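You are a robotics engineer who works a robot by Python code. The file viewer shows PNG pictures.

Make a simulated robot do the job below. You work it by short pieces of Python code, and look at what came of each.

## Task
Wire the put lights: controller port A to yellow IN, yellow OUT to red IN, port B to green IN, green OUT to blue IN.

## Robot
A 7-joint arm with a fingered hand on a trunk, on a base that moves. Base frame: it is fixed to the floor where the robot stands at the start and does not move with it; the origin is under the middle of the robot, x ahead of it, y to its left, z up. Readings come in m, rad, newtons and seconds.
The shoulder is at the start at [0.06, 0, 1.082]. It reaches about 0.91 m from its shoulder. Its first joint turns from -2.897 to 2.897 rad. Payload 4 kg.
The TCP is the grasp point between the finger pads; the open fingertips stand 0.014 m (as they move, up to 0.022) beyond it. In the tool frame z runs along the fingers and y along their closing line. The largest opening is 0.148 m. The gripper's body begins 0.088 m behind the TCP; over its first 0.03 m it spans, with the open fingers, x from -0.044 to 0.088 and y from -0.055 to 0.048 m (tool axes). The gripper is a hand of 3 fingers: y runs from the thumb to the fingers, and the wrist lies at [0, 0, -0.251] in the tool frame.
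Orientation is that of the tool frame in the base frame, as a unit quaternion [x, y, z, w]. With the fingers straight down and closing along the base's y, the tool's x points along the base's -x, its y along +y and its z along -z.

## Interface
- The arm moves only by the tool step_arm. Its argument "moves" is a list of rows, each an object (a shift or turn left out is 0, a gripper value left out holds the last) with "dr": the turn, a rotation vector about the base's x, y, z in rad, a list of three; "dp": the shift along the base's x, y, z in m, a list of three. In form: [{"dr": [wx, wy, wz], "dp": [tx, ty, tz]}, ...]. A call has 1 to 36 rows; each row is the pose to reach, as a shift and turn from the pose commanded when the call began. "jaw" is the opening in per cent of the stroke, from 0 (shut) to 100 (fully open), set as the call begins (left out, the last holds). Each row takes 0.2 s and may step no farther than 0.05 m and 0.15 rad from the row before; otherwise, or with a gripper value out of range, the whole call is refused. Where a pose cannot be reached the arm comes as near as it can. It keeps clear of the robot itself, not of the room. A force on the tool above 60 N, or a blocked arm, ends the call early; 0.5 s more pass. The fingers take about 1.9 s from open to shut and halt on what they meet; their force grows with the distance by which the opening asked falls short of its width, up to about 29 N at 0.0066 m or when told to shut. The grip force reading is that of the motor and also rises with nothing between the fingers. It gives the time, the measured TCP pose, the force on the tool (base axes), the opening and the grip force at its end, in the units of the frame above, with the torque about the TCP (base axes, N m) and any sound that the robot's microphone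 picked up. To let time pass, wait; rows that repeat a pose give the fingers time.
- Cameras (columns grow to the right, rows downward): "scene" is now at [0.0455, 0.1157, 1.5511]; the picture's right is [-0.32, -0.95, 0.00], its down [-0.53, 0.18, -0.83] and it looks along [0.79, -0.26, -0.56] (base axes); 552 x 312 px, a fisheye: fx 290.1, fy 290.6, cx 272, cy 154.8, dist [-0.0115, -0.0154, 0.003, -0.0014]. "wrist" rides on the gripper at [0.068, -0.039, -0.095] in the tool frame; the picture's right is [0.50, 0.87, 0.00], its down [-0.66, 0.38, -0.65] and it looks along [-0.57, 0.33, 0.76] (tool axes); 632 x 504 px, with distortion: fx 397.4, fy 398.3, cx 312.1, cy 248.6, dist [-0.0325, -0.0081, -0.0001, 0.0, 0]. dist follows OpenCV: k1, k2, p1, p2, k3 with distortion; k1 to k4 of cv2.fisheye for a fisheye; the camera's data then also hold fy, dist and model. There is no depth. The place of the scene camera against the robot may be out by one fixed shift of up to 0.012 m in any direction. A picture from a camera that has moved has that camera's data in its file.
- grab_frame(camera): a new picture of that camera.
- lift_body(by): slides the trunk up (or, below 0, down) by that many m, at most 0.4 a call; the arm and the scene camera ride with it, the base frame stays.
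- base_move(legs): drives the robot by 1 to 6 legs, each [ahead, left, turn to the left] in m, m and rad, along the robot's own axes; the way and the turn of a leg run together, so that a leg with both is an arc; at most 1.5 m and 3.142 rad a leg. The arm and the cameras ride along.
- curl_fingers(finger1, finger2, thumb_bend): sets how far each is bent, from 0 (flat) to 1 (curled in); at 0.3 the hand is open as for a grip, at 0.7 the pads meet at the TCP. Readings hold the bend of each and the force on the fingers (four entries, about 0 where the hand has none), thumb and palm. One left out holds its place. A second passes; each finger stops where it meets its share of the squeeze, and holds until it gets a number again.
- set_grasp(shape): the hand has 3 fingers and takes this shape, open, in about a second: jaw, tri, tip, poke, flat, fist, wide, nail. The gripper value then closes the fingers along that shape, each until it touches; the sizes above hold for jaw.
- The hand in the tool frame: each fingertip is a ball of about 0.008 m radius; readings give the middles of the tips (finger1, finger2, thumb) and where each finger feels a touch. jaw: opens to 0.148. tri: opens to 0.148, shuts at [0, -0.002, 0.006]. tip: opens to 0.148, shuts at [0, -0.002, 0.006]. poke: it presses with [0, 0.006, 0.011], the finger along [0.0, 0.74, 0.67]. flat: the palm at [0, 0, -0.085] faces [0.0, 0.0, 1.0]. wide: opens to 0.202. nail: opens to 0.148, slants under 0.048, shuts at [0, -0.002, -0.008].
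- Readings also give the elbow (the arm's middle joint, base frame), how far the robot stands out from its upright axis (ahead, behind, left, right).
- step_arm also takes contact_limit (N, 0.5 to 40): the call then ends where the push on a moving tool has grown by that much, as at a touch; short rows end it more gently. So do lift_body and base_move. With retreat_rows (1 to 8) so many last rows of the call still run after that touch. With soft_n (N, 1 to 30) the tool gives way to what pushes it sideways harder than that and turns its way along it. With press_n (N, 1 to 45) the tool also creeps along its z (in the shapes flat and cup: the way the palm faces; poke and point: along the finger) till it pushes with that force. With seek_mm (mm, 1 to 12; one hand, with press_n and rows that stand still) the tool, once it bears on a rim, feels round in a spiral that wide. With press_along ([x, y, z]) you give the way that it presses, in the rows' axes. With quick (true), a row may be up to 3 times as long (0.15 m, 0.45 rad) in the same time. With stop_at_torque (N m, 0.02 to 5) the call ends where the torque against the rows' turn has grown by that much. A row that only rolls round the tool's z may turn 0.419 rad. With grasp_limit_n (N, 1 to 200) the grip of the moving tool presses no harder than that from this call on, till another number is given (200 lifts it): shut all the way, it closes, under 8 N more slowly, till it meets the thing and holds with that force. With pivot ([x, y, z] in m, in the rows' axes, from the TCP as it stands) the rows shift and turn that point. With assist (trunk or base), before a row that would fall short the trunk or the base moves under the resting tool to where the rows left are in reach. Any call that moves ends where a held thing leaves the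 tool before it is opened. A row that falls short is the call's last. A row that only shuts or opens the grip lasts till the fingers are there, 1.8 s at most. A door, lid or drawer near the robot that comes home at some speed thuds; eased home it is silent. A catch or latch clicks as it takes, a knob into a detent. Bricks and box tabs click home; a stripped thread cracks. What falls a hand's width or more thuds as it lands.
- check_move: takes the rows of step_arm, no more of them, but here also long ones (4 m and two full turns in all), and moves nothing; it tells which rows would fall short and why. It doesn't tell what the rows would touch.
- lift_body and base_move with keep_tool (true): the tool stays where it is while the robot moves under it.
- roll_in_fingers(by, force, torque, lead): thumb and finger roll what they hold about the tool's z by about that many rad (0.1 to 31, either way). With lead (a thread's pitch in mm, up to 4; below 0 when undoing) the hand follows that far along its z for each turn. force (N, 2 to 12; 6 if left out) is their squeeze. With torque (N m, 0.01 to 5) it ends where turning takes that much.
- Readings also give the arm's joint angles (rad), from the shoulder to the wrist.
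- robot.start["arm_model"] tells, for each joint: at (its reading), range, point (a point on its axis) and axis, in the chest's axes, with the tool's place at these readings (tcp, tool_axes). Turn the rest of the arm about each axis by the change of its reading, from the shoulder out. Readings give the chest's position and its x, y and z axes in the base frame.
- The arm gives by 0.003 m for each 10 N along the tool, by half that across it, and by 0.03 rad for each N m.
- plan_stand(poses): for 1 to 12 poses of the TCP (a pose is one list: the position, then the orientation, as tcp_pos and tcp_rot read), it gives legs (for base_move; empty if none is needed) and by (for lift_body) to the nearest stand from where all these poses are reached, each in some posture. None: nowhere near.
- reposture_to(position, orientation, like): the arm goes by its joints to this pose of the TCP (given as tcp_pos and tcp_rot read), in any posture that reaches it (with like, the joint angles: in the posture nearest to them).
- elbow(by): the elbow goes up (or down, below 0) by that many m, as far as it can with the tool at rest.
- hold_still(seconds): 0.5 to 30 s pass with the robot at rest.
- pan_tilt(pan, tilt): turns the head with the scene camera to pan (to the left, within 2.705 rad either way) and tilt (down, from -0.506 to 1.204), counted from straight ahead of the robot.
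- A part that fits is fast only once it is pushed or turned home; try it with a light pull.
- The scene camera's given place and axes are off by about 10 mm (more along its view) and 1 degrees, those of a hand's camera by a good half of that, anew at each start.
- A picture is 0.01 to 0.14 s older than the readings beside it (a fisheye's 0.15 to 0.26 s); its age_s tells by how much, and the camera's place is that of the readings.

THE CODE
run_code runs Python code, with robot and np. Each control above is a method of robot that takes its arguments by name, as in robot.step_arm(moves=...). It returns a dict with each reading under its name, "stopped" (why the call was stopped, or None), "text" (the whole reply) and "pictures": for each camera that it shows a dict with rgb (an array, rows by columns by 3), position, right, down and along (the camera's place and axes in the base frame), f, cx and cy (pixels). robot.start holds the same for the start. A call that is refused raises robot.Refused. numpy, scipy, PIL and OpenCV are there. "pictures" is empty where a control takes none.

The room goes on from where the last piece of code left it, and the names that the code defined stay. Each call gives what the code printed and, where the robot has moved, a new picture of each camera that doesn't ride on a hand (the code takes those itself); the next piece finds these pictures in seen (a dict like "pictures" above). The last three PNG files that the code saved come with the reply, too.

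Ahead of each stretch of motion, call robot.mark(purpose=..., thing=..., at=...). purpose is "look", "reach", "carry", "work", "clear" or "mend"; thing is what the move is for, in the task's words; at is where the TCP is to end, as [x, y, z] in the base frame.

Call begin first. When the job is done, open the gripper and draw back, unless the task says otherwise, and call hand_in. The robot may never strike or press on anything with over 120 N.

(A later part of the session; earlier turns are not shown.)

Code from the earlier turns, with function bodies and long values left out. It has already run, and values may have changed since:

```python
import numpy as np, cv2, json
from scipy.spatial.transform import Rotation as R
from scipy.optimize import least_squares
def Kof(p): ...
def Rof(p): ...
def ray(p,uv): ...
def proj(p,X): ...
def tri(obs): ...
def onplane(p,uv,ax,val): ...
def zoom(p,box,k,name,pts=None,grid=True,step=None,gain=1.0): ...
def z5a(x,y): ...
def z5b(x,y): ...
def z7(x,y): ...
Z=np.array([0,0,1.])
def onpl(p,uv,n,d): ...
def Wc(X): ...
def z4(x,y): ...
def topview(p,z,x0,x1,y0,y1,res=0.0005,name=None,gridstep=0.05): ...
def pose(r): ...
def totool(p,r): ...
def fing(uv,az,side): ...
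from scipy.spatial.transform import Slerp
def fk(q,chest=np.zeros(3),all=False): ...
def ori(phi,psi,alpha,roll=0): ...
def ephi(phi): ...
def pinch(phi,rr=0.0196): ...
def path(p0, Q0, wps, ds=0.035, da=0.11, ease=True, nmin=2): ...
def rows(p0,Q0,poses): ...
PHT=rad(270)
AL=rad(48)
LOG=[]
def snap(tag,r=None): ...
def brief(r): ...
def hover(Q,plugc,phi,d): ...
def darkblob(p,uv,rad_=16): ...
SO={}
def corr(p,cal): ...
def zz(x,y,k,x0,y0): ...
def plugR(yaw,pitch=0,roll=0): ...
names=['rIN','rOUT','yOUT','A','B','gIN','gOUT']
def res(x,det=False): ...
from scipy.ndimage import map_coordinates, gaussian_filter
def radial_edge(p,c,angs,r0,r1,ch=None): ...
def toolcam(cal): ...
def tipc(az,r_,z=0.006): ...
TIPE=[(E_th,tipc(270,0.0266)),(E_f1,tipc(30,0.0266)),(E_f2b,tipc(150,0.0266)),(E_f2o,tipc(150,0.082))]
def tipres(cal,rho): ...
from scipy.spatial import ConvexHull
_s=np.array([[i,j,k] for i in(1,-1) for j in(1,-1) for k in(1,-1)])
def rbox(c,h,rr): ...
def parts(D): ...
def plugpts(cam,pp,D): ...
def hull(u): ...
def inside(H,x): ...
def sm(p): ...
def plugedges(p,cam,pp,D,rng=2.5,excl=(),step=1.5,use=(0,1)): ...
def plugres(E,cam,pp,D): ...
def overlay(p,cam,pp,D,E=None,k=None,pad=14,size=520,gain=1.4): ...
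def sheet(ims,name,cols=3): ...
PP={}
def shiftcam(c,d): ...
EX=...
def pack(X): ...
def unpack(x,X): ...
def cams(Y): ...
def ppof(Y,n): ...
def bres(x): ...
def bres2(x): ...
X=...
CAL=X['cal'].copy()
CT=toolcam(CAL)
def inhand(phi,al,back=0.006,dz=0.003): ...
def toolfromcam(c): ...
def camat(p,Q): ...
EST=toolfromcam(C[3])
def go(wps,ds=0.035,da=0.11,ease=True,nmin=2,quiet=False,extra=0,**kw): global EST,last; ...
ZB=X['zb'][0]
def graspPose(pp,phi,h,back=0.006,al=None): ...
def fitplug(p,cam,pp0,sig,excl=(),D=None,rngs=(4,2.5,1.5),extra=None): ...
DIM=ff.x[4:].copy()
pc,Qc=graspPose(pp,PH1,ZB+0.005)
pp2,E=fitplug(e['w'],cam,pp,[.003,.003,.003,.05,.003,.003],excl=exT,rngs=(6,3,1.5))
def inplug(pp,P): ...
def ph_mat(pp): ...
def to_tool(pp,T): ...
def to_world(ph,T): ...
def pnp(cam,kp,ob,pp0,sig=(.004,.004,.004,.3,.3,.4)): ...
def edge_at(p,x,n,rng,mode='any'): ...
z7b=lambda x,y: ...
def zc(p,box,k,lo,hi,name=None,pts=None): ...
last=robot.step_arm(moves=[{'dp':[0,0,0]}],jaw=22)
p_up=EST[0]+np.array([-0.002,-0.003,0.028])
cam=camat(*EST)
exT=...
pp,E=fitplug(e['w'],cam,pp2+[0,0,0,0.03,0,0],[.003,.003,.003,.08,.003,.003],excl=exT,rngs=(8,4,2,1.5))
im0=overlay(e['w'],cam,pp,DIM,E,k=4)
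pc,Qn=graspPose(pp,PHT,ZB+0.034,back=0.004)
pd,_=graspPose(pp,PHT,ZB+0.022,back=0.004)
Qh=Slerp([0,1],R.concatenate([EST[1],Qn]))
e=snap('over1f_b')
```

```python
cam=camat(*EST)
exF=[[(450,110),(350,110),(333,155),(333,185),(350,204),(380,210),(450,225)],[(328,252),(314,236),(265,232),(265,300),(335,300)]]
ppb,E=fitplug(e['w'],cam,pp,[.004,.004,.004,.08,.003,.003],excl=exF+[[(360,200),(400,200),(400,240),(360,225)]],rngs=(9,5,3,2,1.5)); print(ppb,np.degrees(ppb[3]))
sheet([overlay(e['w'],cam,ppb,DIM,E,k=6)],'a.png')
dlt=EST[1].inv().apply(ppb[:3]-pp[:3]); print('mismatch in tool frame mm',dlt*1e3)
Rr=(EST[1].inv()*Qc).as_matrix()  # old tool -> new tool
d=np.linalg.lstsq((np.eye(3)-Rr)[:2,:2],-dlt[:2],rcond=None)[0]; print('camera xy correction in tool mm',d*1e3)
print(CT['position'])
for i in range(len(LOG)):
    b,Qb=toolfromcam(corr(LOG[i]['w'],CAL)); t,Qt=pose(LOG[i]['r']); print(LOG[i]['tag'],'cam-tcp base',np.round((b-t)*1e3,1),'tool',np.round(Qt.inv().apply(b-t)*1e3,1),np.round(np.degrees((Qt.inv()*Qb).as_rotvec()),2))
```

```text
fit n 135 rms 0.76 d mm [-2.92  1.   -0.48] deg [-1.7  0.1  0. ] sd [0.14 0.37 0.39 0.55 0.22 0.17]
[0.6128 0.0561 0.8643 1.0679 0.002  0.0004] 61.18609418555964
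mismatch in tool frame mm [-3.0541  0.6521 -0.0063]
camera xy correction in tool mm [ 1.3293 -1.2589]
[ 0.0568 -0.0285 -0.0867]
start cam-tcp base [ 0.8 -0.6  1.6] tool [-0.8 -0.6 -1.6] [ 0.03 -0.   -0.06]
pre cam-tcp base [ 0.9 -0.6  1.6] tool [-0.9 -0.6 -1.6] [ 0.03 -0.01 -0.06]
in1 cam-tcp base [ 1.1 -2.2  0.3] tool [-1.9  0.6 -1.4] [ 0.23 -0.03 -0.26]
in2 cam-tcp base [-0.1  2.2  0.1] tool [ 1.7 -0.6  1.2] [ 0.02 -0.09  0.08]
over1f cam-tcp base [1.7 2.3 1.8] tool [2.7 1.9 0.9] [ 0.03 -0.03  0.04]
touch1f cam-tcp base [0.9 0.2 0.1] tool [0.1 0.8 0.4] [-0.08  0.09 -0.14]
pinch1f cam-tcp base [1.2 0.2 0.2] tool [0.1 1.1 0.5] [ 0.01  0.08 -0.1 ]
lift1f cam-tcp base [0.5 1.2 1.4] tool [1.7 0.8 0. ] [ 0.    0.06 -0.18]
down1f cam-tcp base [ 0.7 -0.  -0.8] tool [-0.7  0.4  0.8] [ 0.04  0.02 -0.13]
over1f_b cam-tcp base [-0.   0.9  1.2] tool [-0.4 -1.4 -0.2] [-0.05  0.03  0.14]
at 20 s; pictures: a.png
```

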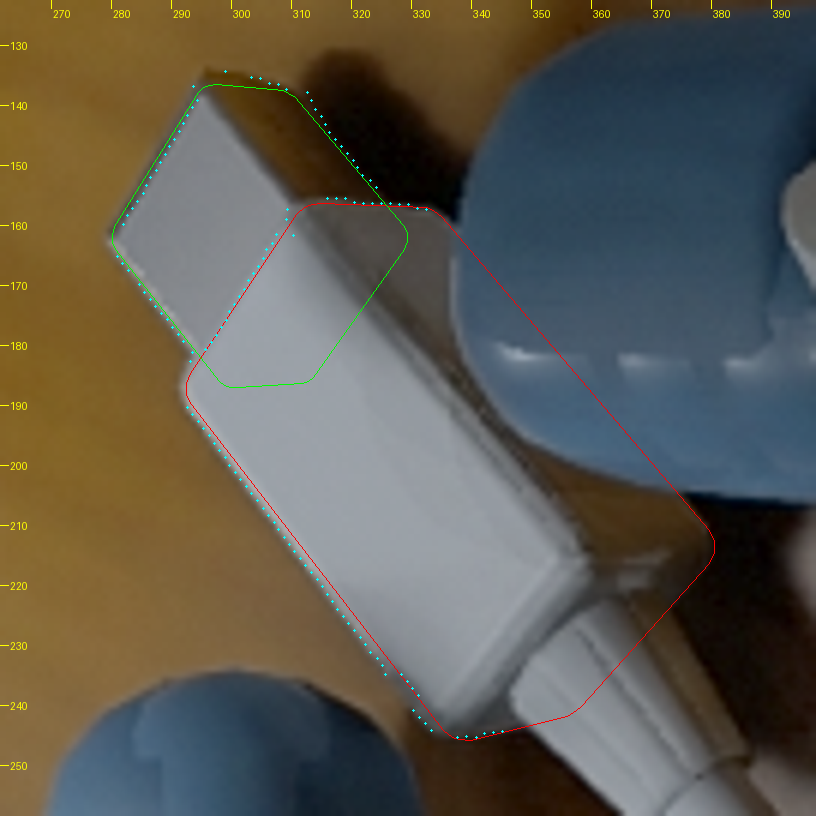

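```python
def edge_at(p,x,n,rng,mode='any'):
    t=np.arange(-rng-1,rng+1.01,0.25); S=sm(p)
    v=np.array([map_coordinates(c,[x[1]+t*n[1],x[0]+t*n[0]],order=1,mode='nearest') for c in S])
    v=gaussian_filter(v,(0,1.0),mode='nearest'); g=np.gradient(v,axis=1)*4
    m=np.linalg.norm(g,axis=0)
    pk=[i for i in range(4,len(t)-4) if m[i]>=m[i-1] and m[i]>m[i+1]]
    if not pk: return None
    i=max(pk,key=lambda i: m[i]**0.6*np.exp(-0.5*(t[i]/(0.9*rng))**2))
    den=m[i-1]-2*m[i]+m[i+1]; o=0.5*(m[i-1]-m[i+1])/den
    return x+(t[i]+0.25*o)*n,m[i],v[:,0],v[:,-1]
def cbox(c,h,ch):
    h=np.array(h); P=np.array([h-ch*(1-np.eye(3)[i]) for i in range(3)])
    return (np.array(c)+_s[:,None,:]*P[None]).reshape(-1,3)
def parts(D):
    L,W,T,nl,nw,nt,rb,rn=D
    a=np.linspace(0,2*np.pi,12,endpoint=False)
    rel=np.r_[np.c_[np.full(12,-L/2),0.005*np.cos(a),0.005*np.sin(a)],np.c_[np.full(12,-L/2-0.03),0.003*np.cos(a),0.003*np.sin(a)]]
    return [cbox([0,0,0],[L/2,W/2,T/2],rb),cbox([L/2+nl/2-0.001,0,0],[nl/2+0.001,nw/2,nt/2],rn),rel]
tags={l['tag']:i for i,l in enumerate(LOG)}
V=[('over1f',[[(150,120),(240,120),(262,155),(262,190),(245,205),(205,222),(150,230)]]),
   ('touch1f',[[(150,120),(240,120),(265,155),(265,190),(248,207),(205,224),(150,230)],[(272,244),(285,232),(340,232),(340,300),(268,300)]]),
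   ('down1f',exT),('over1f_b',exF)]
D=np.array([0.0277,0.0148,0.0121,0.0113,0.012,0.008,0.0011,0.0005]); VC=[];VPp=[]
for tg,ex in V:
    l_=LOG[tags[tg]]; T=pose(l_['r']); c_=camat(*T); VC.append(c_)
    p_=(ppb if tg=='over1f_b' else pp if tg=='down1f' else pp2).copy(); p_[4:]=0
    p_,_=fitplug(l_['w'],c_,p_,[.004,.004,.004,.08,.001,.001],excl=ex,D=D,rngs=(10,6,3,2)); VPp.append(p_[:4])
xx=np.r_[np.ravel(VPp),D]
for it in range(3):
    Es=[plugedges(LOG[tags[tg]]['w'],VC[i],np.r_[xx[4*i:4*i+4],0,0],xx[16:],rng=2,excl=ex) for i,(tg,ex) in enumerate(V)]
    fo=least_squares(lambda x: np.concatenate([plugres(Es[i],VC[i],np.r_[x[4*i:4*i+4],0,0],x[16:])/0.5 for i in range(4)]+[[(x[16]-0.0278)/1e-5],(x[16:]-D)/0.001]),xx,loss='soft_l1',x_scale=0.001); xx=fo.x
print(xx[:16].reshape(4,4),xx[16:]*1e3,np.sqrt(np.mean(fo.fun**2))*0.5)
sheet([overlay(LOG[tags[tg]]['w'],VC[i],np.r_[xx[4*i:4*i+4],0,0],xx[16:],Es[i],k=5,pad=8) for i,(tg,ex) in enumerate(V)],'a.png',2)
```

```text
fit n 158 rms 0.42 d mm [ 0.75 -0.18 -3.01] deg [ 0.2  0.  -0. ] sd [0.29 0.09 0.38 0.16 0.07 0.06]
fit n 167 rms 0.61 d mm [ 1.    0.18 -1.26] deg [ 0.3  0.  -0. ] sd [0.24 0.07 0.3  0.17 0.08 0.06]
fit n 222 rms 0.8 d mm [ 0.31 -1.26  1.2 ] deg [1.4 0.1 0. ] sd [0.22 0.07 0.29 0.19 0.1  0.06]
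fit n 157 rms 0.81 d mm [-1.   -0.43  0.18] deg [-0.5  0.   0. ] sd [0.08 0.23 0.3  0.3  0.06 0.06]
[[0.6148 0.0529 0.8629 1.0334]
 [0.6151 0.0532 0.8646 1.0364]
 [0.616  0.054  0.866  1.122 ]
 [0.6118 0.0556 0.8646 1.0596]] [27.801  15.2559 12.6581 10.5453 11.8842  7.3798  1.46    0.    ] 0.5859783405652211
at 20 s; pictures: a.png
```

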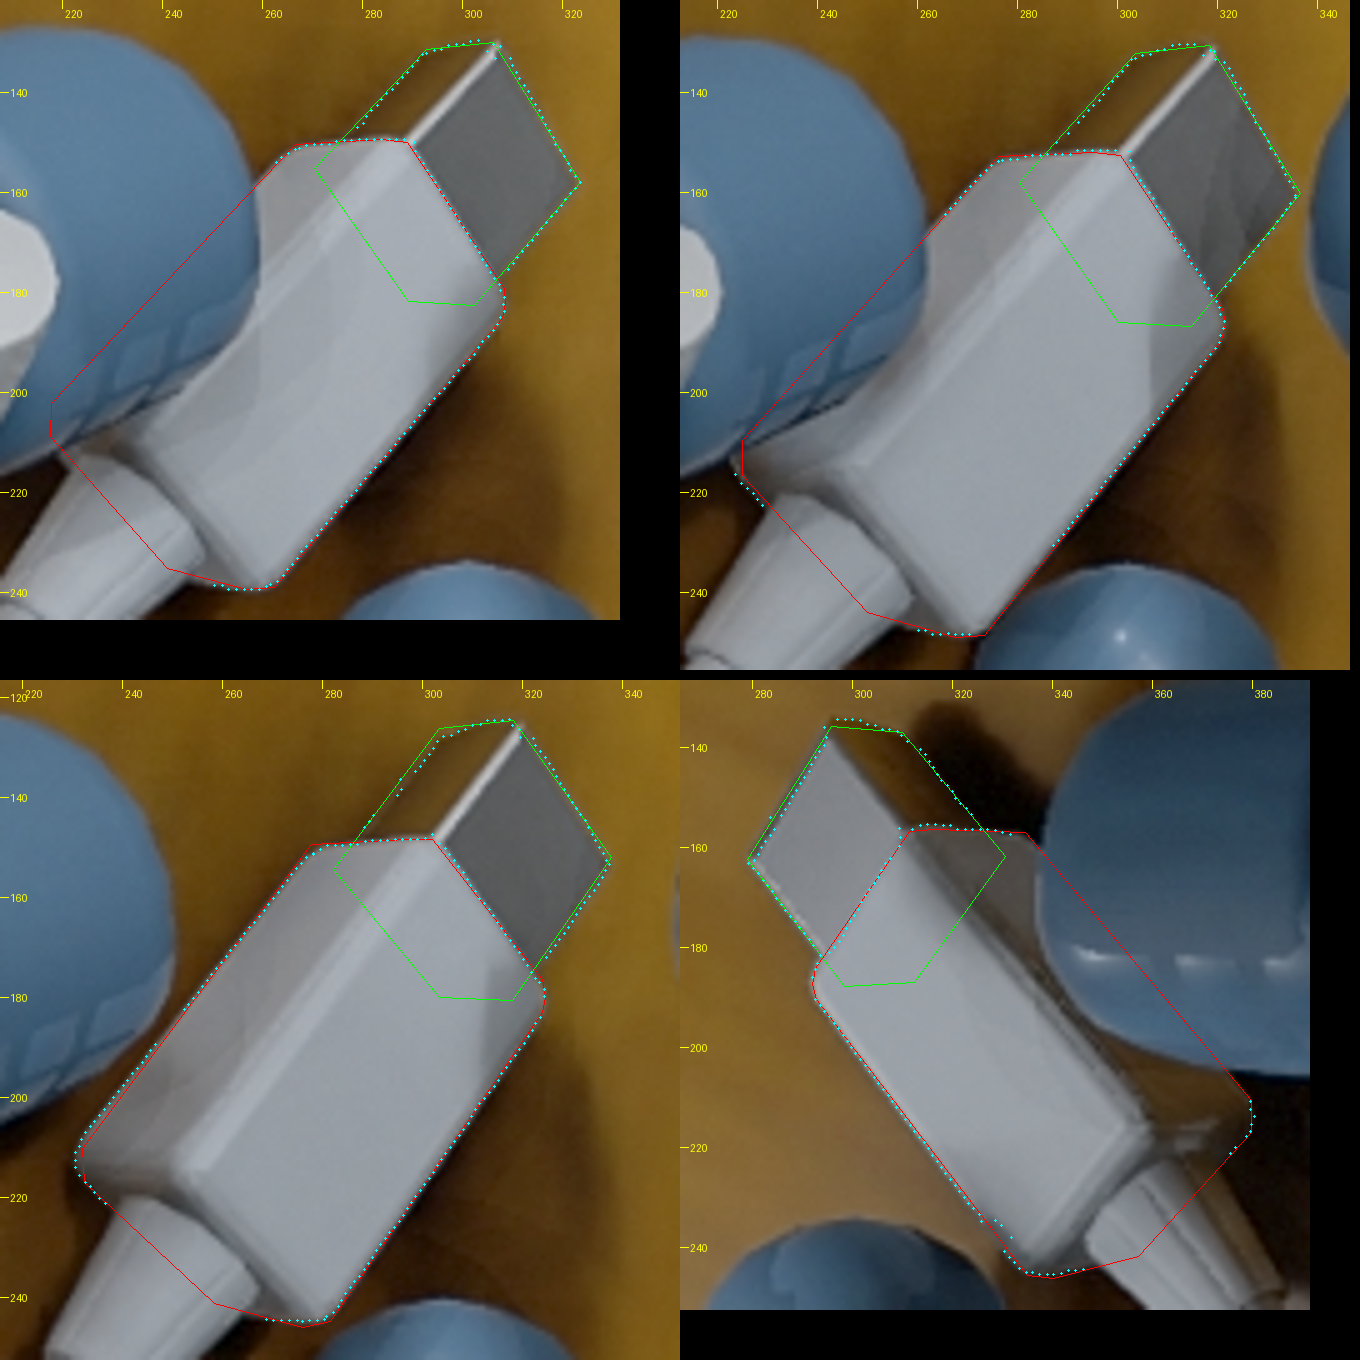

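```python
def plugedges(p,cam,pp,D,rng=2.5,excl=(),step=1.5,use=(0,1),thr=4):
    U=plugpts(cam,pp,D); HI=[ConvexHull(u).vertices for u in U]; H=[u[i] for u,i in zip(U,HI)]; out=[]
    back=plugR(*pp[3:6]).inv().apply(cam['position']-pp[:3])[0]<D[0]/2
    for k in use:
        hi=HI[k]
        for a,b in zip(hi,np.roll(hi,-1)):
            A,B=U[k][a],U[k][b]; ln=np.linalg.norm(B-A)
            if ln<7: continue
            n=np.array([(B-A)[1],-(B-A)[0]])/ln
            for s_ in np.arange(2,ln-2,step):
                x=A+(B-A)*s_/ln
                if not(3<x[0]<628 and 3<x[1]<500): continue
                if k==1 and inside(H[0],x)>-2: continue
                if k==0 and not back and inside(H[1],x)>-2: continue
                if inside(H[2],x)>-2: continue
                if any(inside(np.array(E,float),x)>0 for E in excl): continue
                o=edge_at(p,x,n,rng)
                if o is None or o[1]<thr: continue
                if o[2][2]-o[2][0]>32 and o[2][2]>1.5*o[2][0]: continue
                out.append((k,*o[0],a,b))
    return np.array(out)
def plugres(E,cam,pp,D):
    U=plugpts(cam,pp,D); o=np.zeros(len(E))
    for k in (0,1):
        m=E[:,0]==k
        if m.any():
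            A=U[k][E[m,3].astype(int)];B=U[k][E[m,4].astype(int)];d=B-A;q=E[m,1:3]-A
            o[m]=(q[:,0]*d[:,1]-q[:,1]*d[:,0])/np.linalg.norm(d,axis=1)
    return o
xx[16:]=D
for it in range(4):
    Es=[plugedges(LOG[tags[tg]]['w'],VC[i],np.r_[xx[4*i:4*i+4],0,0],xx[16:],rng=3 if it==0 else 2,excl=ex) for i,(tg,ex) in enumerate(V)]
    fo=least_squares(lambda x: np.concatenate([plugres(Es[i],VC[i],np.r_[x[4*i:4*i+4],0,0],x[16:])/0.5 for i in range(4)]+[[(x[16]-0.0278)/1e-5],(x[16:]-D)/np.r_[[0.001]*6,1e-4,2e-5]]),xx,loss='soft_l1',x_scale=0.001); xx=fo.x
print(xx[:16].reshape(4,4),xx[16:]*1e3,np.sqrt(np.mean(fo.fun**2))*0.5)
sheet([overlay(LOG[tags[tg]]['w'],VC[i],np.r_[xx[4*i:4*i+4],0,0],xx[16:],Es[i],k=5,pad=8) for i,(tg,ex) in enumerate(V)],'a.png',2)
```

```text
[[0.6147 0.0528 0.8627 1.0195]
 [0.6151 0.0532 0.8643 1.0183]
 [0.6164 0.054  0.8653 1.0957]
 [0.6113 0.0567 0.863  1.0506]] [27.8    15.0379 12.6778 11.3178 12.603   7.0903  1.0777  0.4976] 0.36522571724057495
at 20 s; pictures: a.png
```

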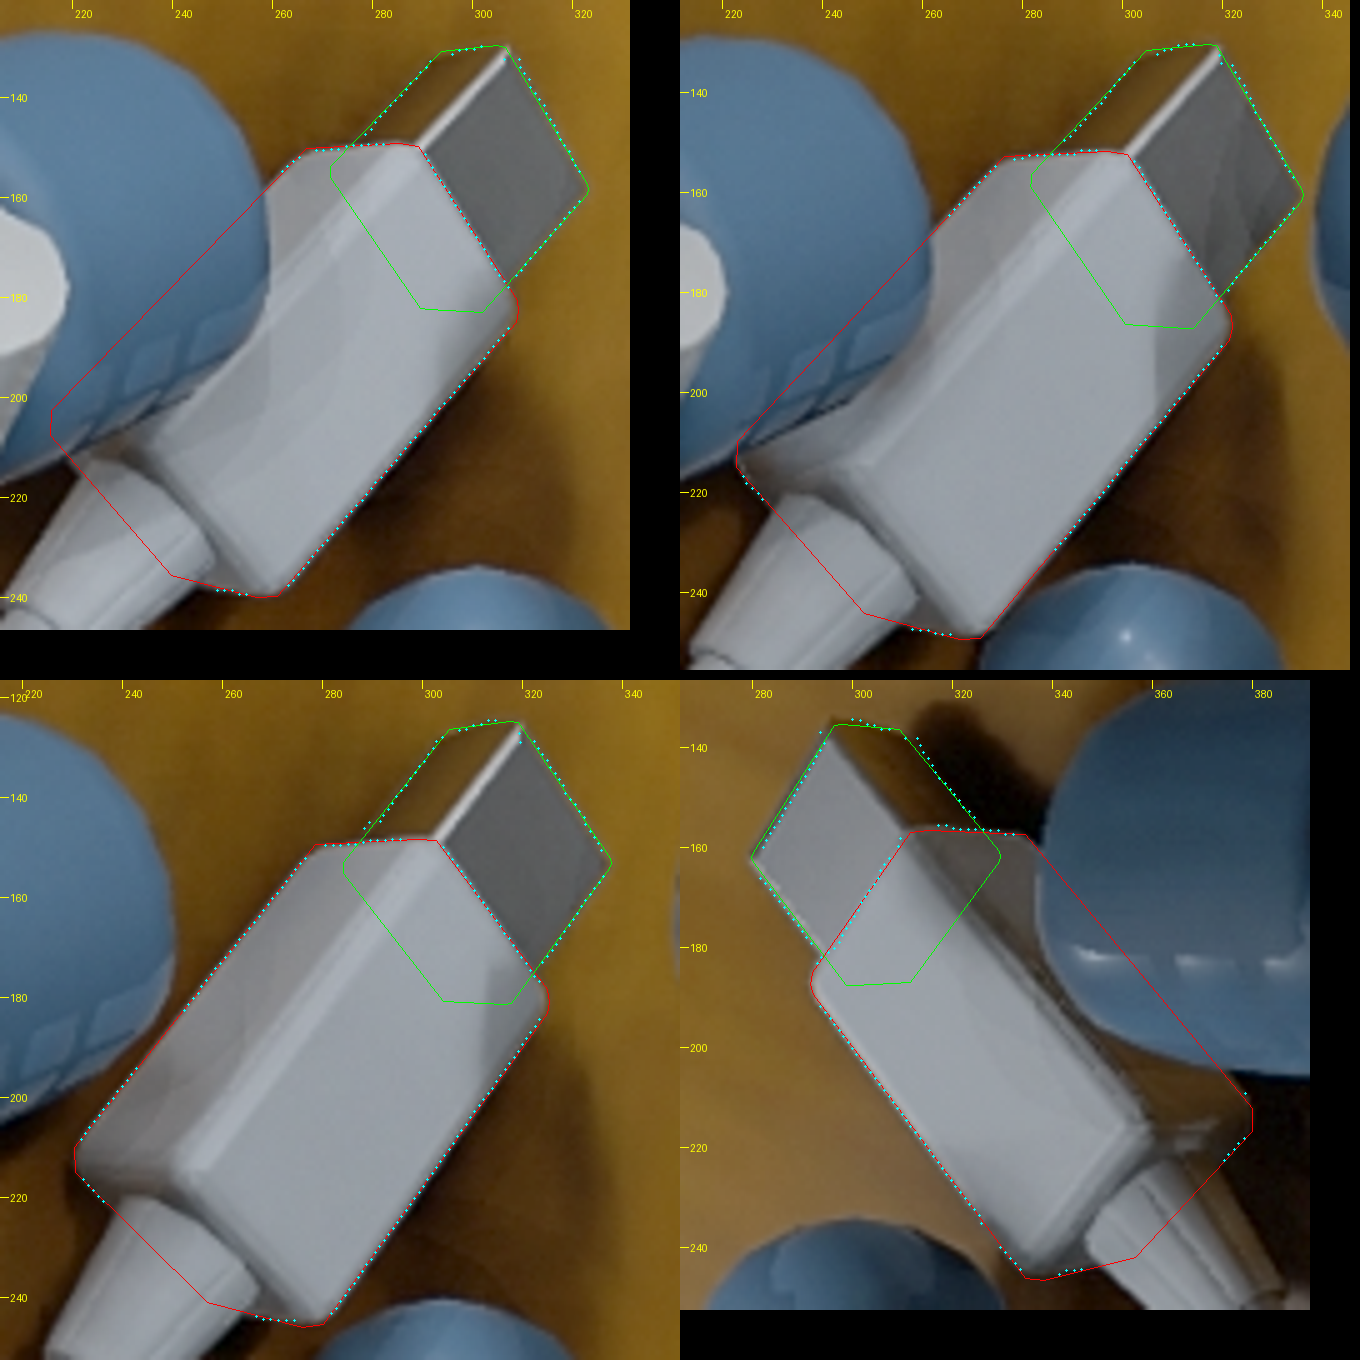

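```python
sheet([zoom(LOG[tags[t]]['w'],(0,0,632,504),1,None,step=50) for t in ('over1f','touch1f','lift1f','down1f')],'a.png',2); zoom(LOG[-1]['w'],(0,0,632,504),2,'b.png',step=50)
```

```text
at 20 s; pictures: a.png, b.png
```

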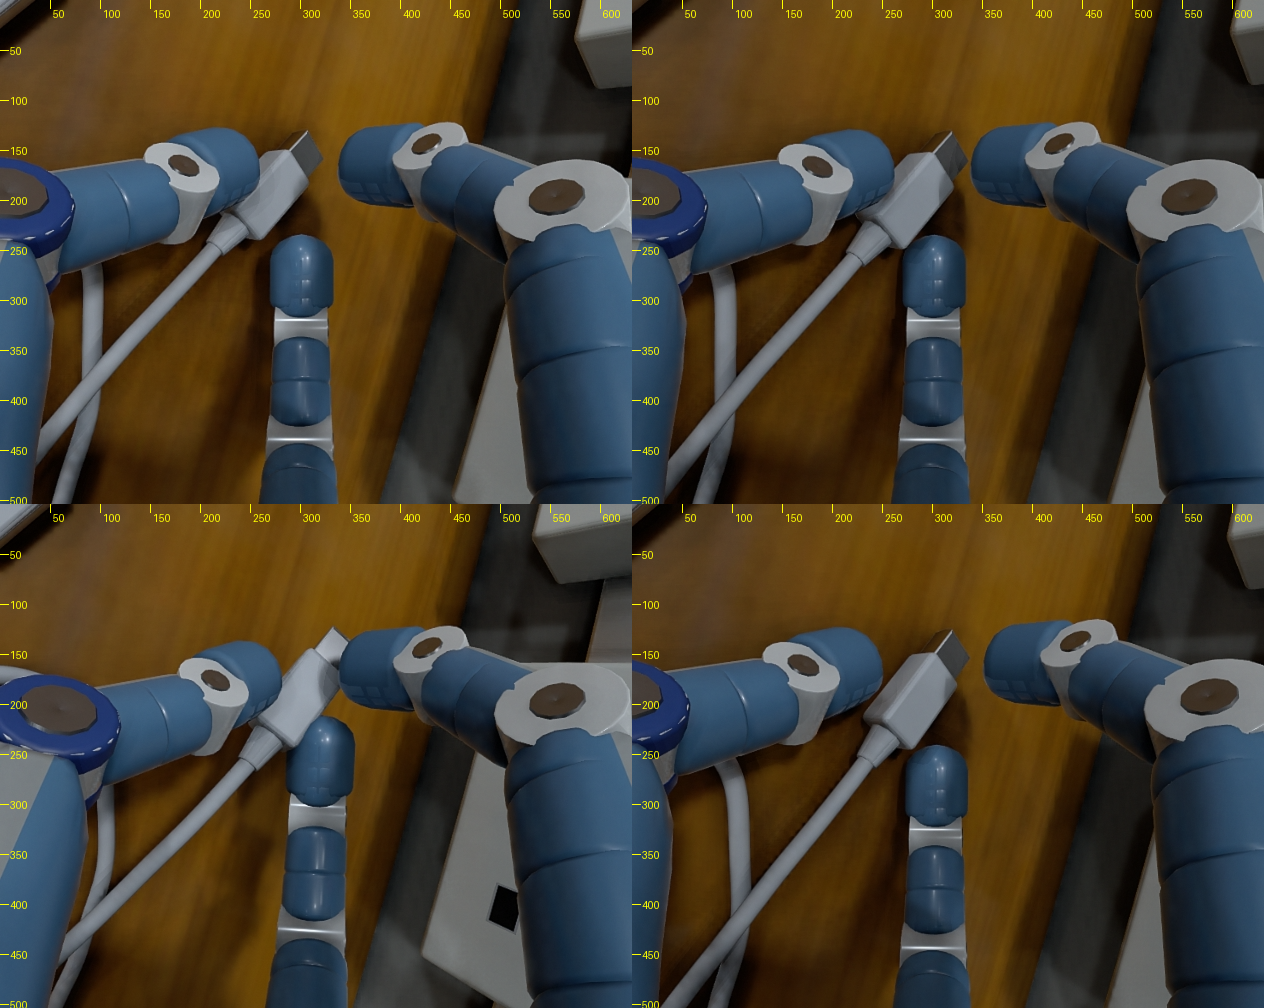

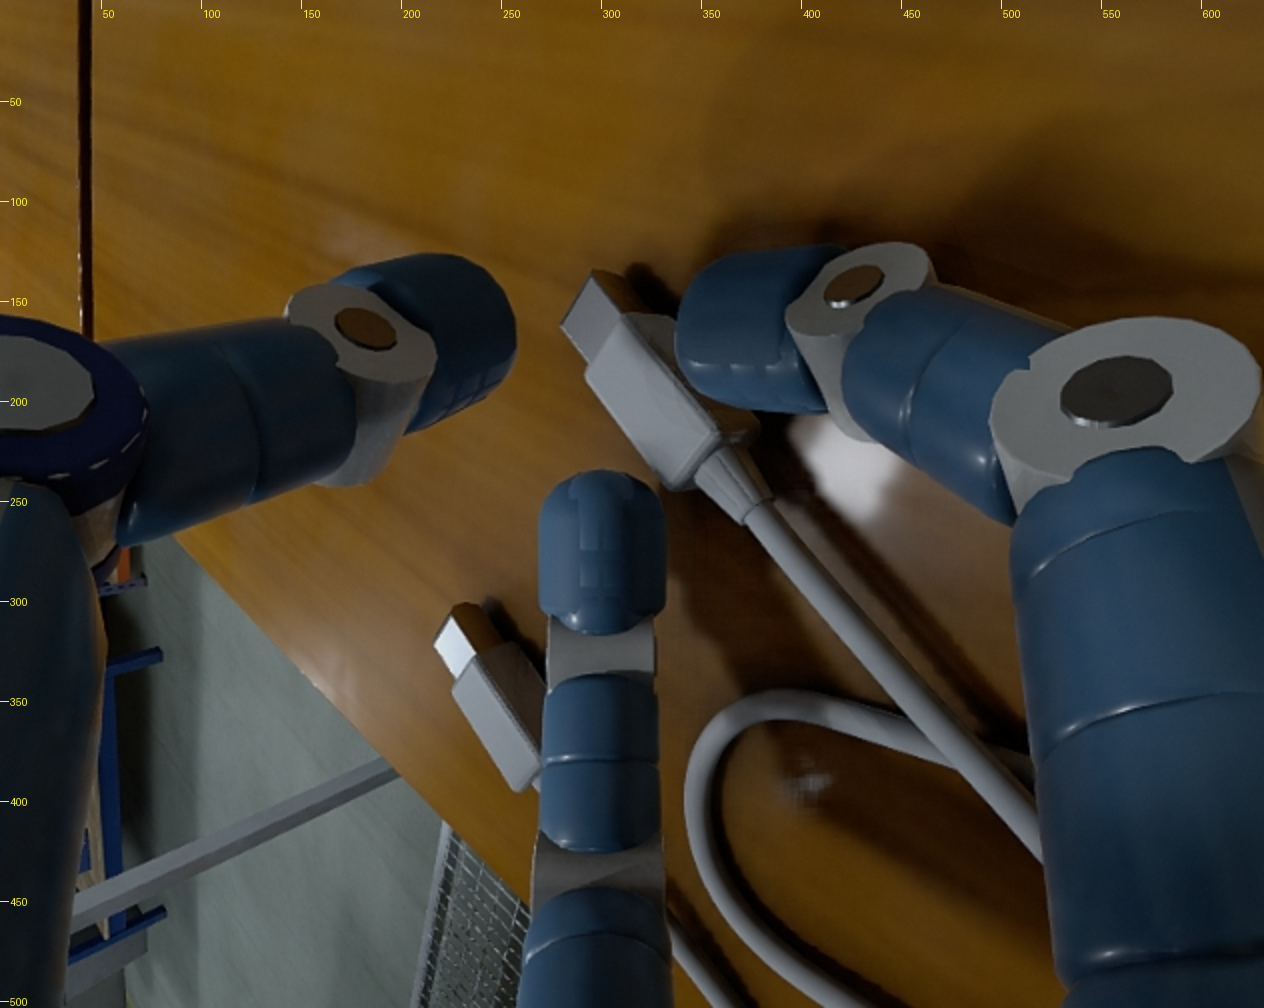

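```python
NOM=toolcam(np.zeros(6))
def readpose(l_):
    c=l_['w']; Q=R.from_matrix(Rof(c)@Rof(NOM).T); p=c['position']-Q.apply(NOM['position']); t,Qt=pose(l_['r'])
    return (p+t)/2, R.concatenate([Q,Qt]).mean()
def camT_(ct,p,Q):
    q=dict(ct); q['position']=p+Q.apply(ct['position']); M=Q.as_matrix()@Rof(ct); q['right'],q['down'],q['along']=M.T; return q
vo,vt,vd,vb=[tags[t] for t in ('over1f','touch1f','down1f','over1f_b')]
views=[0,2,3,vo,vt,vd,vb]; RP={v:readpose(LOG[v]) for v in views}
pl=['1n','1f','2n','1g']
EX.update({(vo,'1f'):V[0][1],(vt,'1f'):V[1][1],(vd,'1g'):V[2][1],(vb,'1g'):V[3][1],(vb,'1n'):[[(266,300),(340,300),(340,420),(264,420)]]})
VP=[(3,'1f'),(3,'1n'),(2,'1n'),(2,'2n'),(0,'1f'),(0,'1n'),(0,'2n'),(vo,'1f'),(vt,'1f'),(vd,'1g'),(vb,'1g'),(vb,'1n')]
Xo=X; PP['2f']=ppof(Xo,'2n')*0+np.r_[Xo['pp'][9:11],0.865,Xo['pp'][11],0,0]
X={'cal':CAL.copy(),'dv':np.zeros(6*len(views)),'wall':Xo['wall'].copy(),'ls':Xo['ls'].copy(),'sz':Xo['sz'].copy(),'zb':Xo['zb'].copy(),'pp':np.r_[Xo['pp'][:9],0.614,0.055,1.07],'D':xx[16:].copy(),'tip':Xo['tip'].copy()}
def tools(Y): return {v:(RP[v][0]+Y['dv'][6*i:6*i+3],R.from_rotvec(Y['dv'][6*i+3:6*i+6])*RP[v][1]) for i,v in enumerate(views)}
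def cams(Y):
    ct=toolcam(Y['cal']); return {v:camT_(ct,*T) for v,T in tools(Y).items()}
C=cams(X); ED={}
for v,n in VP:
    p_=ppof(X,n)
    if v==vd: p_=np.r_[xx[8:12],0,0]
    if v==vb and n=='1g': p_=np.r_[xx[12:16],0,0]
    p_,E=fitplug(LOG[v]['w'],C[v],p_,[.004,.004,.004,.08,.001,.001],excl=EX.get((v,n),()),D=X['D'],rngs=(7,4,2.5,2) if v>3 else (2.5,2,1.5) if v else (1.5,1.5)); ED[(v,n)]=E
def bres3(x):
    Y=unpack(x,X);C=cams(Y);t,d,zs=Y['wall'];n=np.array([np.cos(t),-np.sin(t),0]);l=np.array([np.sin(t),np.cos(t),0]);o=[];ls=Y['ls']
    for (v,nm),(c,cn) in SO.items():
        o+=list((proj(C[v],n*d+l*ls[names.index(nm)]+Z*zs)-c)/0.2)
    for (v,nm),E in ED.items(): o+=list(plugres(E,C[v],ppof(Y,nm),Y['D'])/(1.2 if v else 1.5))
    c=toolcam(Y['cal'])
    for E,t_ in TIPE:
        tt=t_+[0,0,Y['tip'][1]]+Y['tip'][2]*np.r_[t_[:2]/np.linalg.norm(t_[:2]),0]
        o+=list((np.linalg.norm(np.cross(ray(c,E),tt-c['position']),axis=1)-Y['tip'][0])/0.001)
    T=tools(Y)[vt]; o.append(((T[0]+T[1].apply([-0.0049,-0.0217,0.0152]))[2]-Y['zb'][0])/0.0007)
    o+=list(Y['cal']/[.006,.006,.03,.01,.01,.01])+list(Y['dv']/np.tile([.0007]*3+[.0012]*3,len(views)))+list(Y['tip'][1:]/0.004)+list((Y['D'][6:]-[0.0011,0.0005])/[1e-4,3e-5])+list((Y['sz']-Xo['sz'])/1e-4)
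    o+=list((np.array([ls[0]-ls[1],ls[3]-ls[4],ls[5]-ls[6]])-(ls[1]-ls[6])/9)/0.0002)
    return np.array(o)
fb=least_squares(bres3,pack(X),loss='soft_l1',x_scale=0.003,max_nfev=40); X=unpack(fb.x,X); print(fb.cost,fb.status)
sd=unpack(np.sqrt(np.diag(np.linalg.pinv(fb.jac.T@fb.jac))),X)
for k in X: print(k,X[k].reshape(-1,6)*1e3 if k=='dv' else X[k],'\n   +-',sd[k] if k!='dv' else '')
C=cams(X); sheet([overlay(LOG[v]['w'],C[v],ppof(X,n),X['D'],ED[(v,n)],size=440,pad=8) for v,n in VP],'a.png',4)
```

```text
fit n 102 rms 0.32 d mm [ 0.61  0.38 -1.33] deg [ 0.1 -0.  -0. ] sd [0.64 0.12 0.76 0.35 0.06 0.06]
fit n 107 rms 0.29 d mm [-2.26 -1.67  6.18] deg [ 0.2 -0.  -0. ] sd [0.38 0.37 1.19 0.2  0.06 0.06]
fit n 57 rms 0.37 d mm [ 2.75  3.9  -4.94] deg [ 0.8 -0.  -0. ] sd [1.43 2.17 3.09 0.66 0.06 0.06]
fit n 52 rms 0.71 d mm [ 0.86 -0.67 -2.01] deg [-1.2 -0.   0. ] sd [1.59 1.23 2.93 1.08 0.06 0.06]
fit n 9 rms 0.12 d mm [-0.46  0.27 -0.53] deg [ 0.2  0.  -0. ] sd [2.61 3.59 3.57 3.68 0.06 0.06]
fit n 13 rms 0.22 d mm [-0.28 -0.34 -1.28] deg [ 0.5  0.  -0. ] sd [2.32 2.31 2.63 3.51 0.06 0.06]
fit n 15 rms 0.52 d mm [-0.45 -0.21 -0.48] deg [ 4.4 -0.  -0. ] sd [3.   3.82 2.96 2.87 0.06 0.06]
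fit n 139 rms 0.28 d mm [ 1.31  0.34 -1.43] deg [-0.8 -0.   0. ] sd [0.29 0.09 0.35 0.2  0.06 0.06]
fit n 148 rms 0.3 d mm [ 1.3  -0.28 -0.66] deg [-0.9  0.  -0. ] sd [0.21 0.06 0.23 0.23 0.06 0.06]
fit n 192 rms 0.32 d mm [ 0.39 -0.01 -0.44] deg [0.1 0.  0. ] sd [0.15 0.06 0.19 0.14 0.06 0.06]
fit n 134 rms 0.57 d mm [-0.05  0.5   0.52] deg [-0.1  0.  -0. ] sd [0.11 0.29 0.33 0.26 0.06 0.06]
fit n 103 rms 0.42 d mm [-0.36 -0.68  1.32] deg [1. 0. 0.] sd [0.75 0.86 0.74 0.46 0.06 0.06]
94.21055933231699 2
cal [ 0.0035  0.0052  0.0149  0.003  -0.      0.0023] 
   +- [0.0003 0.0008 0.0011 0.0014 0.0016 0.0022]
dv [[-0.0284  0.1292  0.1949  0.0343 -0.2122  0.0531]
 [ 0.0336 -0.0552 -0.1018  0.0043  0.2828  0.1197]
 [ 1.2267 -0.5607 -0.1423  0.2801 -0.43   -0.1344]
 [-0.172  -0.4271  0.6321 -0.0144  0.0036  0.1437]
 [-0.3259  0.1009  0.139   0.0567 -0.0003  0.1458]
 [-1.7312  0.7476 -0.4689  0.7384 -0.257  -2.1035]
 [ 0.7094  0.1211 -0.1681  1.0935 -0.4561  1.0824]] 
   +- 
wall [0.0651 0.6912 0.9421] 
   +- [0.0037 0.0009 0.001 ]
ls [ 0.2822  0.222   0.041  -0.0794 -0.1396 -0.2597 -0.3198] 
   +- [0.0032 0.003  0.0026 0.0024 0.0024 0.0025 0.0025]
sz [0.013 0.009] 
   +- [0.0001 0.0001]
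zb [0.86] 
   +- [0.0008]
pp [ 0.5365  0.0788  1.0966  0.6137  0.0537  1.0177  0.5662 -0.2028 -1.2293  0.6134  0.055   1.0819] 
   +- [0.0007 0.0008 0.005  0.0006 0.0008 0.0045 0.0008 0.0008 0.0234 0.0007 0.0008 0.0049]
D [0.0274 0.0149 0.0126 0.0113 0.0125 0.007  0.001  0.0005] 
   +- [0.0002 0.0001 0.0002 0.0001 0.0001 0.0002 0.0001 0.    ]
tip [0.0106 0.0006 0.0029] 
   +- [0.0005 0.0012 0.0007]
at 20 s; pictures: a.png
```

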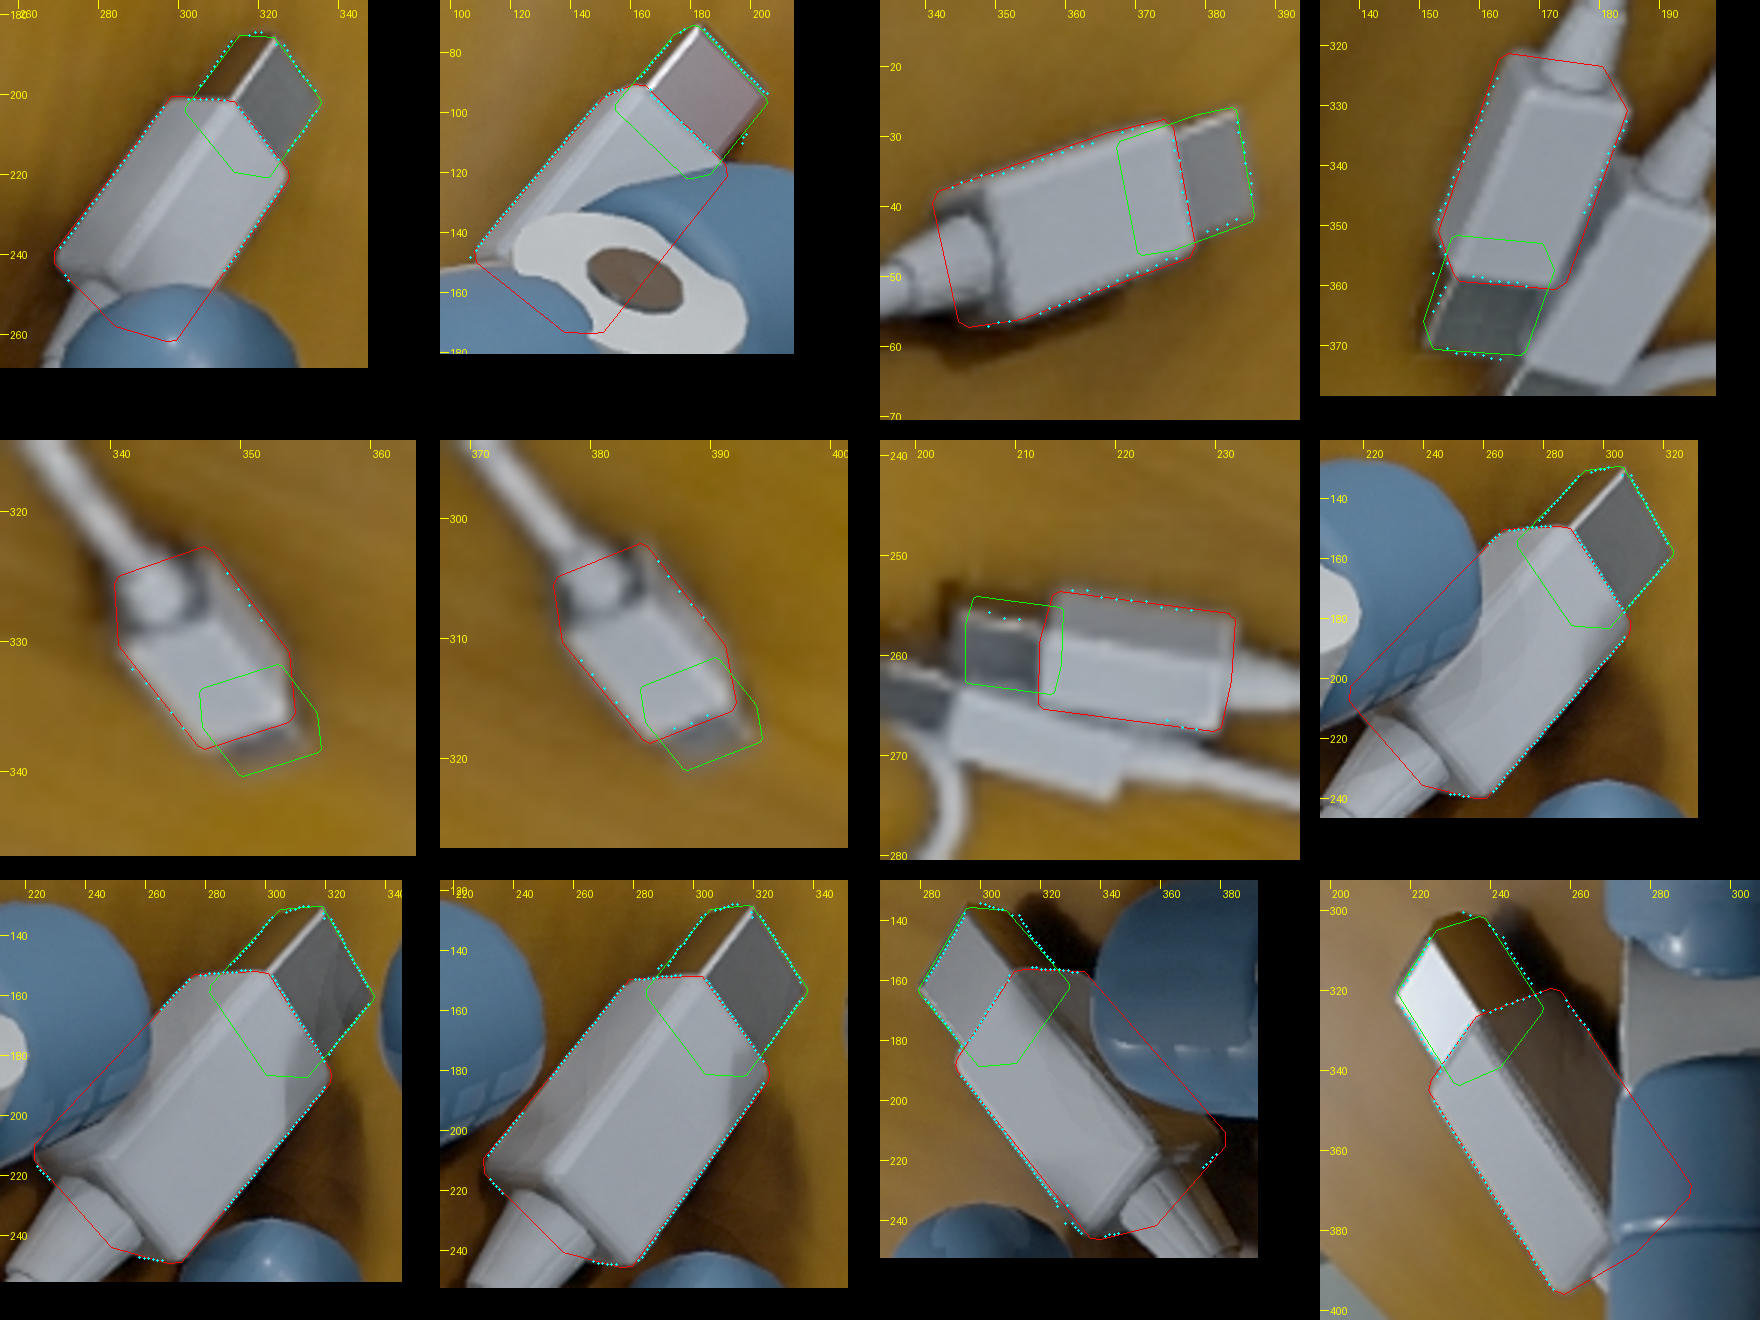

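```python
pl=['1n','1f','2n','1g','1h']; X['pp']=np.r_[X['pp'],0.6113,0.0567,1.05]; X['pp'][9:12]=[0.6155,0.0545,1.096]; X['dv'][30:]=0
ED[(vb,'1h')]=ED.pop((vb,'1g'))
fb=least_squares(bres3,pack(X),loss='soft_l1',x_scale=0.003,max_nfev=40); X=unpack(fb.x,X); print(fb.cost,fb.status)
sd=unpack(np.sqrt(np.diag(np.linalg.pinv(fb.jac.T@fb.jac))),X)
for k in X: print(k,X[k].reshape(-1,6)*1e3 if k=='dv' else X[k],'\n   +-',sd[k] if k!='dv' else '')
print(EST[0],tools(X)[vb][0])
```

```text
72.98700257597258 2
cal [0.0033 0.0055 0.0151 0.0046 0.0008 0.0002] 
   +- [0.0003 0.0008 0.0012 0.0015 0.0017 0.0023]
dv [[ 0.1128  0.0836  0.4631  0.5467 -0.7618 -0.2164]
 [-0.0215 -0.0129 -0.2188 -0.2107  0.338   0.3187]
 [ 0.6867 -0.3684 -0.1554  0.1934 -0.314  -0.3499]
 [-0.53   -0.0677  0.411   0.0092  0.0178  0.1577]
 [-0.7127  0.4536 -0.0343  0.0808  0.002   0.1213]
 [ 0.      0.     -0.5296  0.0974 -0.0702 -0.    ]
 [ 0.3918 -0.0576  0.0769  0.2112 -0.5469 -0.0755]] 
   +- 
wall [0.062  0.6907 0.9421] 
   +- [0.0037 0.0009 0.001 ]
ls [ 0.2801  0.22    0.0393 -0.081  -0.1411 -0.2612 -0.3213] 
   +- [0.0032 0.0031 0.0026 0.0025 0.0024 0.0025 0.0025]
sz [0.013 0.009] 
   +- [0.0001 0.0001]
zb [0.8599] 
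   +- [0.0008]
pp [ 0.536   0.0788  1.099   0.6133  0.0539  1.0217  0.5666 -0.2026 -1.2274  0.6152  0.0541  1.0979  0.6127  0.0553  1.0517] 
   +- [0.0007 0.0008 0.005  0.0006 0.0008 0.0046 0.0008 0.0008 0.0234 0.0009 0.001  0.0047 0.0007 0.0008 0.0063]
D [0.0274 0.0148 0.0125 0.0112 0.0124 0.0072 0.0011 0.0005] 
   +- [0.0002 0.0001 0.0002 0.0001 0.0001 0.0002 0.0001 0.    ]
tip [0.0106 0.0005 0.0027] 
   +- [0.0005 0.0012 0.0007]
[0.6119 0.0477 0.8914] [0.6113 0.0478 0.8919]
at 20 s; pictures: none, as the robot has not moved
```

```python
CAL=X['cal'].copy(); CT=toolcam(CAL); DIM=X['D'].copy(); ZB=X['zb'][0]; EST=tools(X)[vb]
L,Wd,T_,nl,nw,nt=DIM[:6]
pp=ppof(X,'1h')
def go(wps,ds=0.035,da=0.11,ease=True,nmin=2,quiet=False,extra=0,**kw):
    global last,EST
    p0,Q0=EST; ps=path(p0,Q0,wps,ds,da,ease,nmin); ps+= [ps[-1]]*extra
    last=robot.step_arm(moves=rows(p0,Q0,ps),**kw)
    p,Q=pose(last)
    if not quiet: brief(last)
    print('rows',len(ps),'read-target mm',np.round((p-ps[-1][0])*1e3,1),'deg',np.round(np.degrees((Q*ps[-1][1].inv()).as_rotvec()),2),(last['stopped'] or '')[:70])
    if not last['stopped']: EST=ps[-1]
    else:
        w=robot.grab_frame(camera='wrist')['pictures']['wrist']; pr,Qr=readpose({'w':w,'r':last})
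        if 'lies on the row' in last['stopped']:
            P=[EST]+ps; best=None
            for a,b in zip(P[:-1],P[1:]):
                d=b[0]-a[0]; u=np.clip((pr-a[0])@d/(d@d+1e-12),0,1); q=a[0]+u*d
                if best is None or np.linalg.norm(q-pr)<best[0]: best=(np.linalg.norm(q-pr),q,Slerp([0,1],R.concatenate([a[1],b[1]]))(u))
            EST=best[1:]
        else: EST=(pr,Qr)
    return last
pc,Qc=graspPose(pp,PHT,ZB+0.006,back=0.004)
robot.mark(purpose='reach',thing='cable plug for controller port A',at=[float(v) for v in pc+[0,0,0.004]])
go([(np.r_[pc[:2],EST[0][2]-0.003],Qc),(pc,Qc)],ds=0.003,ease=False,contact_limit=4,jaw=15)
e=snap('touch1f_b'); print('read',readpose(e)[0],'EST',EST[0])
cam=camat(*EST)
exF=[[(450,110),(345,115),(322,160),(322,190),(345,212),(380,218),(450,230)],[(328,252),(314,230),(265,222),(265,300),(335,300)]]
pp2,E=fitplug(e['w'],cam,pp,[.002,.002,.002,.05,.002,.002],excl=exF,rngs=(7,4,2,1.5))
print('tips',inplug(pp2,EST[0]+EST[1].apply(last['fingertips']))*1e3)
sheet([overlay(e['w'],cam,pp2,DIM,E,pad=40,k=5)],'a.png')
```

```text
stopped None
clock 22.1
tcp_pos [0.6073, 0.0476, 0.8783]
tcp_rot [0.884, -0.232, 0.104, -0.392]
wrist_force [0.6, -0.6, 3.2]
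wrist_torque [0.01, 0.0, -0.02]
finger_gap 0.0221
finger_force 0.0
bend [0.65, 0.65, 0.64]
finger forces [1.6, 1.9, 0.0, 0.0, 0.1, 0.0]
fingertips [[0.016, 0.0089, 0.0045], [-0.0169, 0.0081, 0.0055], [0.0002, -0.0182, 0.0065]]
joint angles [0.047, 0.798, -0.262, 1.78, 1.431, 0.983, 0.754]
elbow [0.3269, -0.0188, 1.2909]
chest position [0.0004, -0.0007, 1.0807]
* touch [[0.0187, 0.0152, 0.0113], [-0.0192, 0.0149, 0.0109], None]
* joints allow a turn about the tool's z of [2.269, -3.84]
rows 6 read-target mm [-1.3 -0.6  1.7] deg [-0.18 -0.03  0.28] 
read [0.6084 0.0474 0.8793] EST [0.6086 0.0482 0.8766]
fit n 120 rms 0.48 d mm [ 0.25  1.05 -2.28] deg [-0.9  0.1  0. ] sd [0.09 0.35 0.33 0.34 0.17 0.11]
tips [[-11.5702 -16.4833   3.0447]
 [-10.8034  16.4326   2.9691]
 [  7.7667  -0.3788  21.8802]]
at 22 s; pictures: scene, a.png
```

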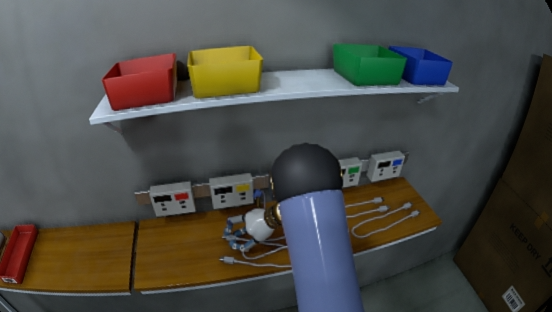

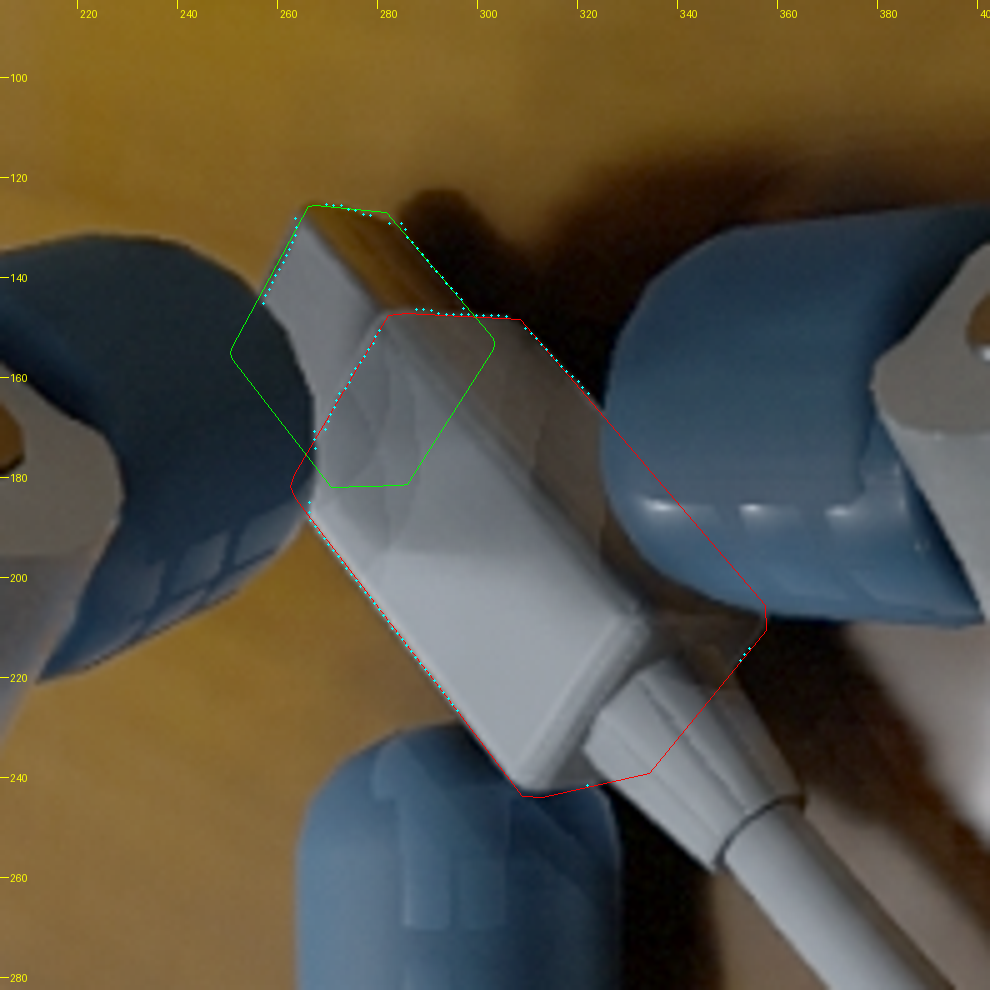

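```python
fw=plugR(*pp2[3:6]).apply([1,0,0]); fw[2]=0
p_,Q_=EST
last=robot.step_arm(moves=rows(p_,Q_,[(p_+Z*0.0025+fw*0.001,Q_),(p_+Z*0.002+fw*0.0022,Q_),(p_+fw*0.0022,Q_)])); EST=(p_+fw*0.0022,Q_); print(last['wrist_force'],last['finger forces'])
last=robot.curl_fingers(finger1=0.8,finger2=0.8); brief(last)
e=snap('pinch1f_b'); sheet([overlay(e['w'],camat(*readpose(e)),pp,DIM,pad=50,k=5)],'a.png')
```

```text
[-0.5, -2.6, 7.5] [3.9, 2.9, 0.1, 0.0, 0.0, 0.0]
stopped None
clock 24.1
tcp_pos [0.6089, 0.0498, 0.8762]
tcp_rot [0.884, -0.233, 0.102, -0.392]
wrist_force [-0.4, 0.4, -0.5]
mean force [-0.36, -0.24, 1.96]
wrist_torque [-0.01, -0.03, -0.03]
finger_gap 0.0103
finger_force 8.1
bend [0.69, 0.67, 0.64]
finger forces [8.1, 8.2, 0.1, 0.0, 0.0, 0.1]
fingertips [[0.0116, 0.0042, 0.0046], [-0.014, 0.0054, 0.0055], [0.0002, -0.0182, 0.0065]]
joint angles [0.044, 0.801, -0.258, 1.78, 1.435, 0.977, 0.754]
elbow [0.3264, -0.0226, 1.2908]
chest position [0.0006, -0.0006, 1.0806]
* touch [[0.0068, 0.004, 0.0043], [-0.0078, 0.0037, 0.0053], None]
at 24 s; pictures: scene, a.png
```

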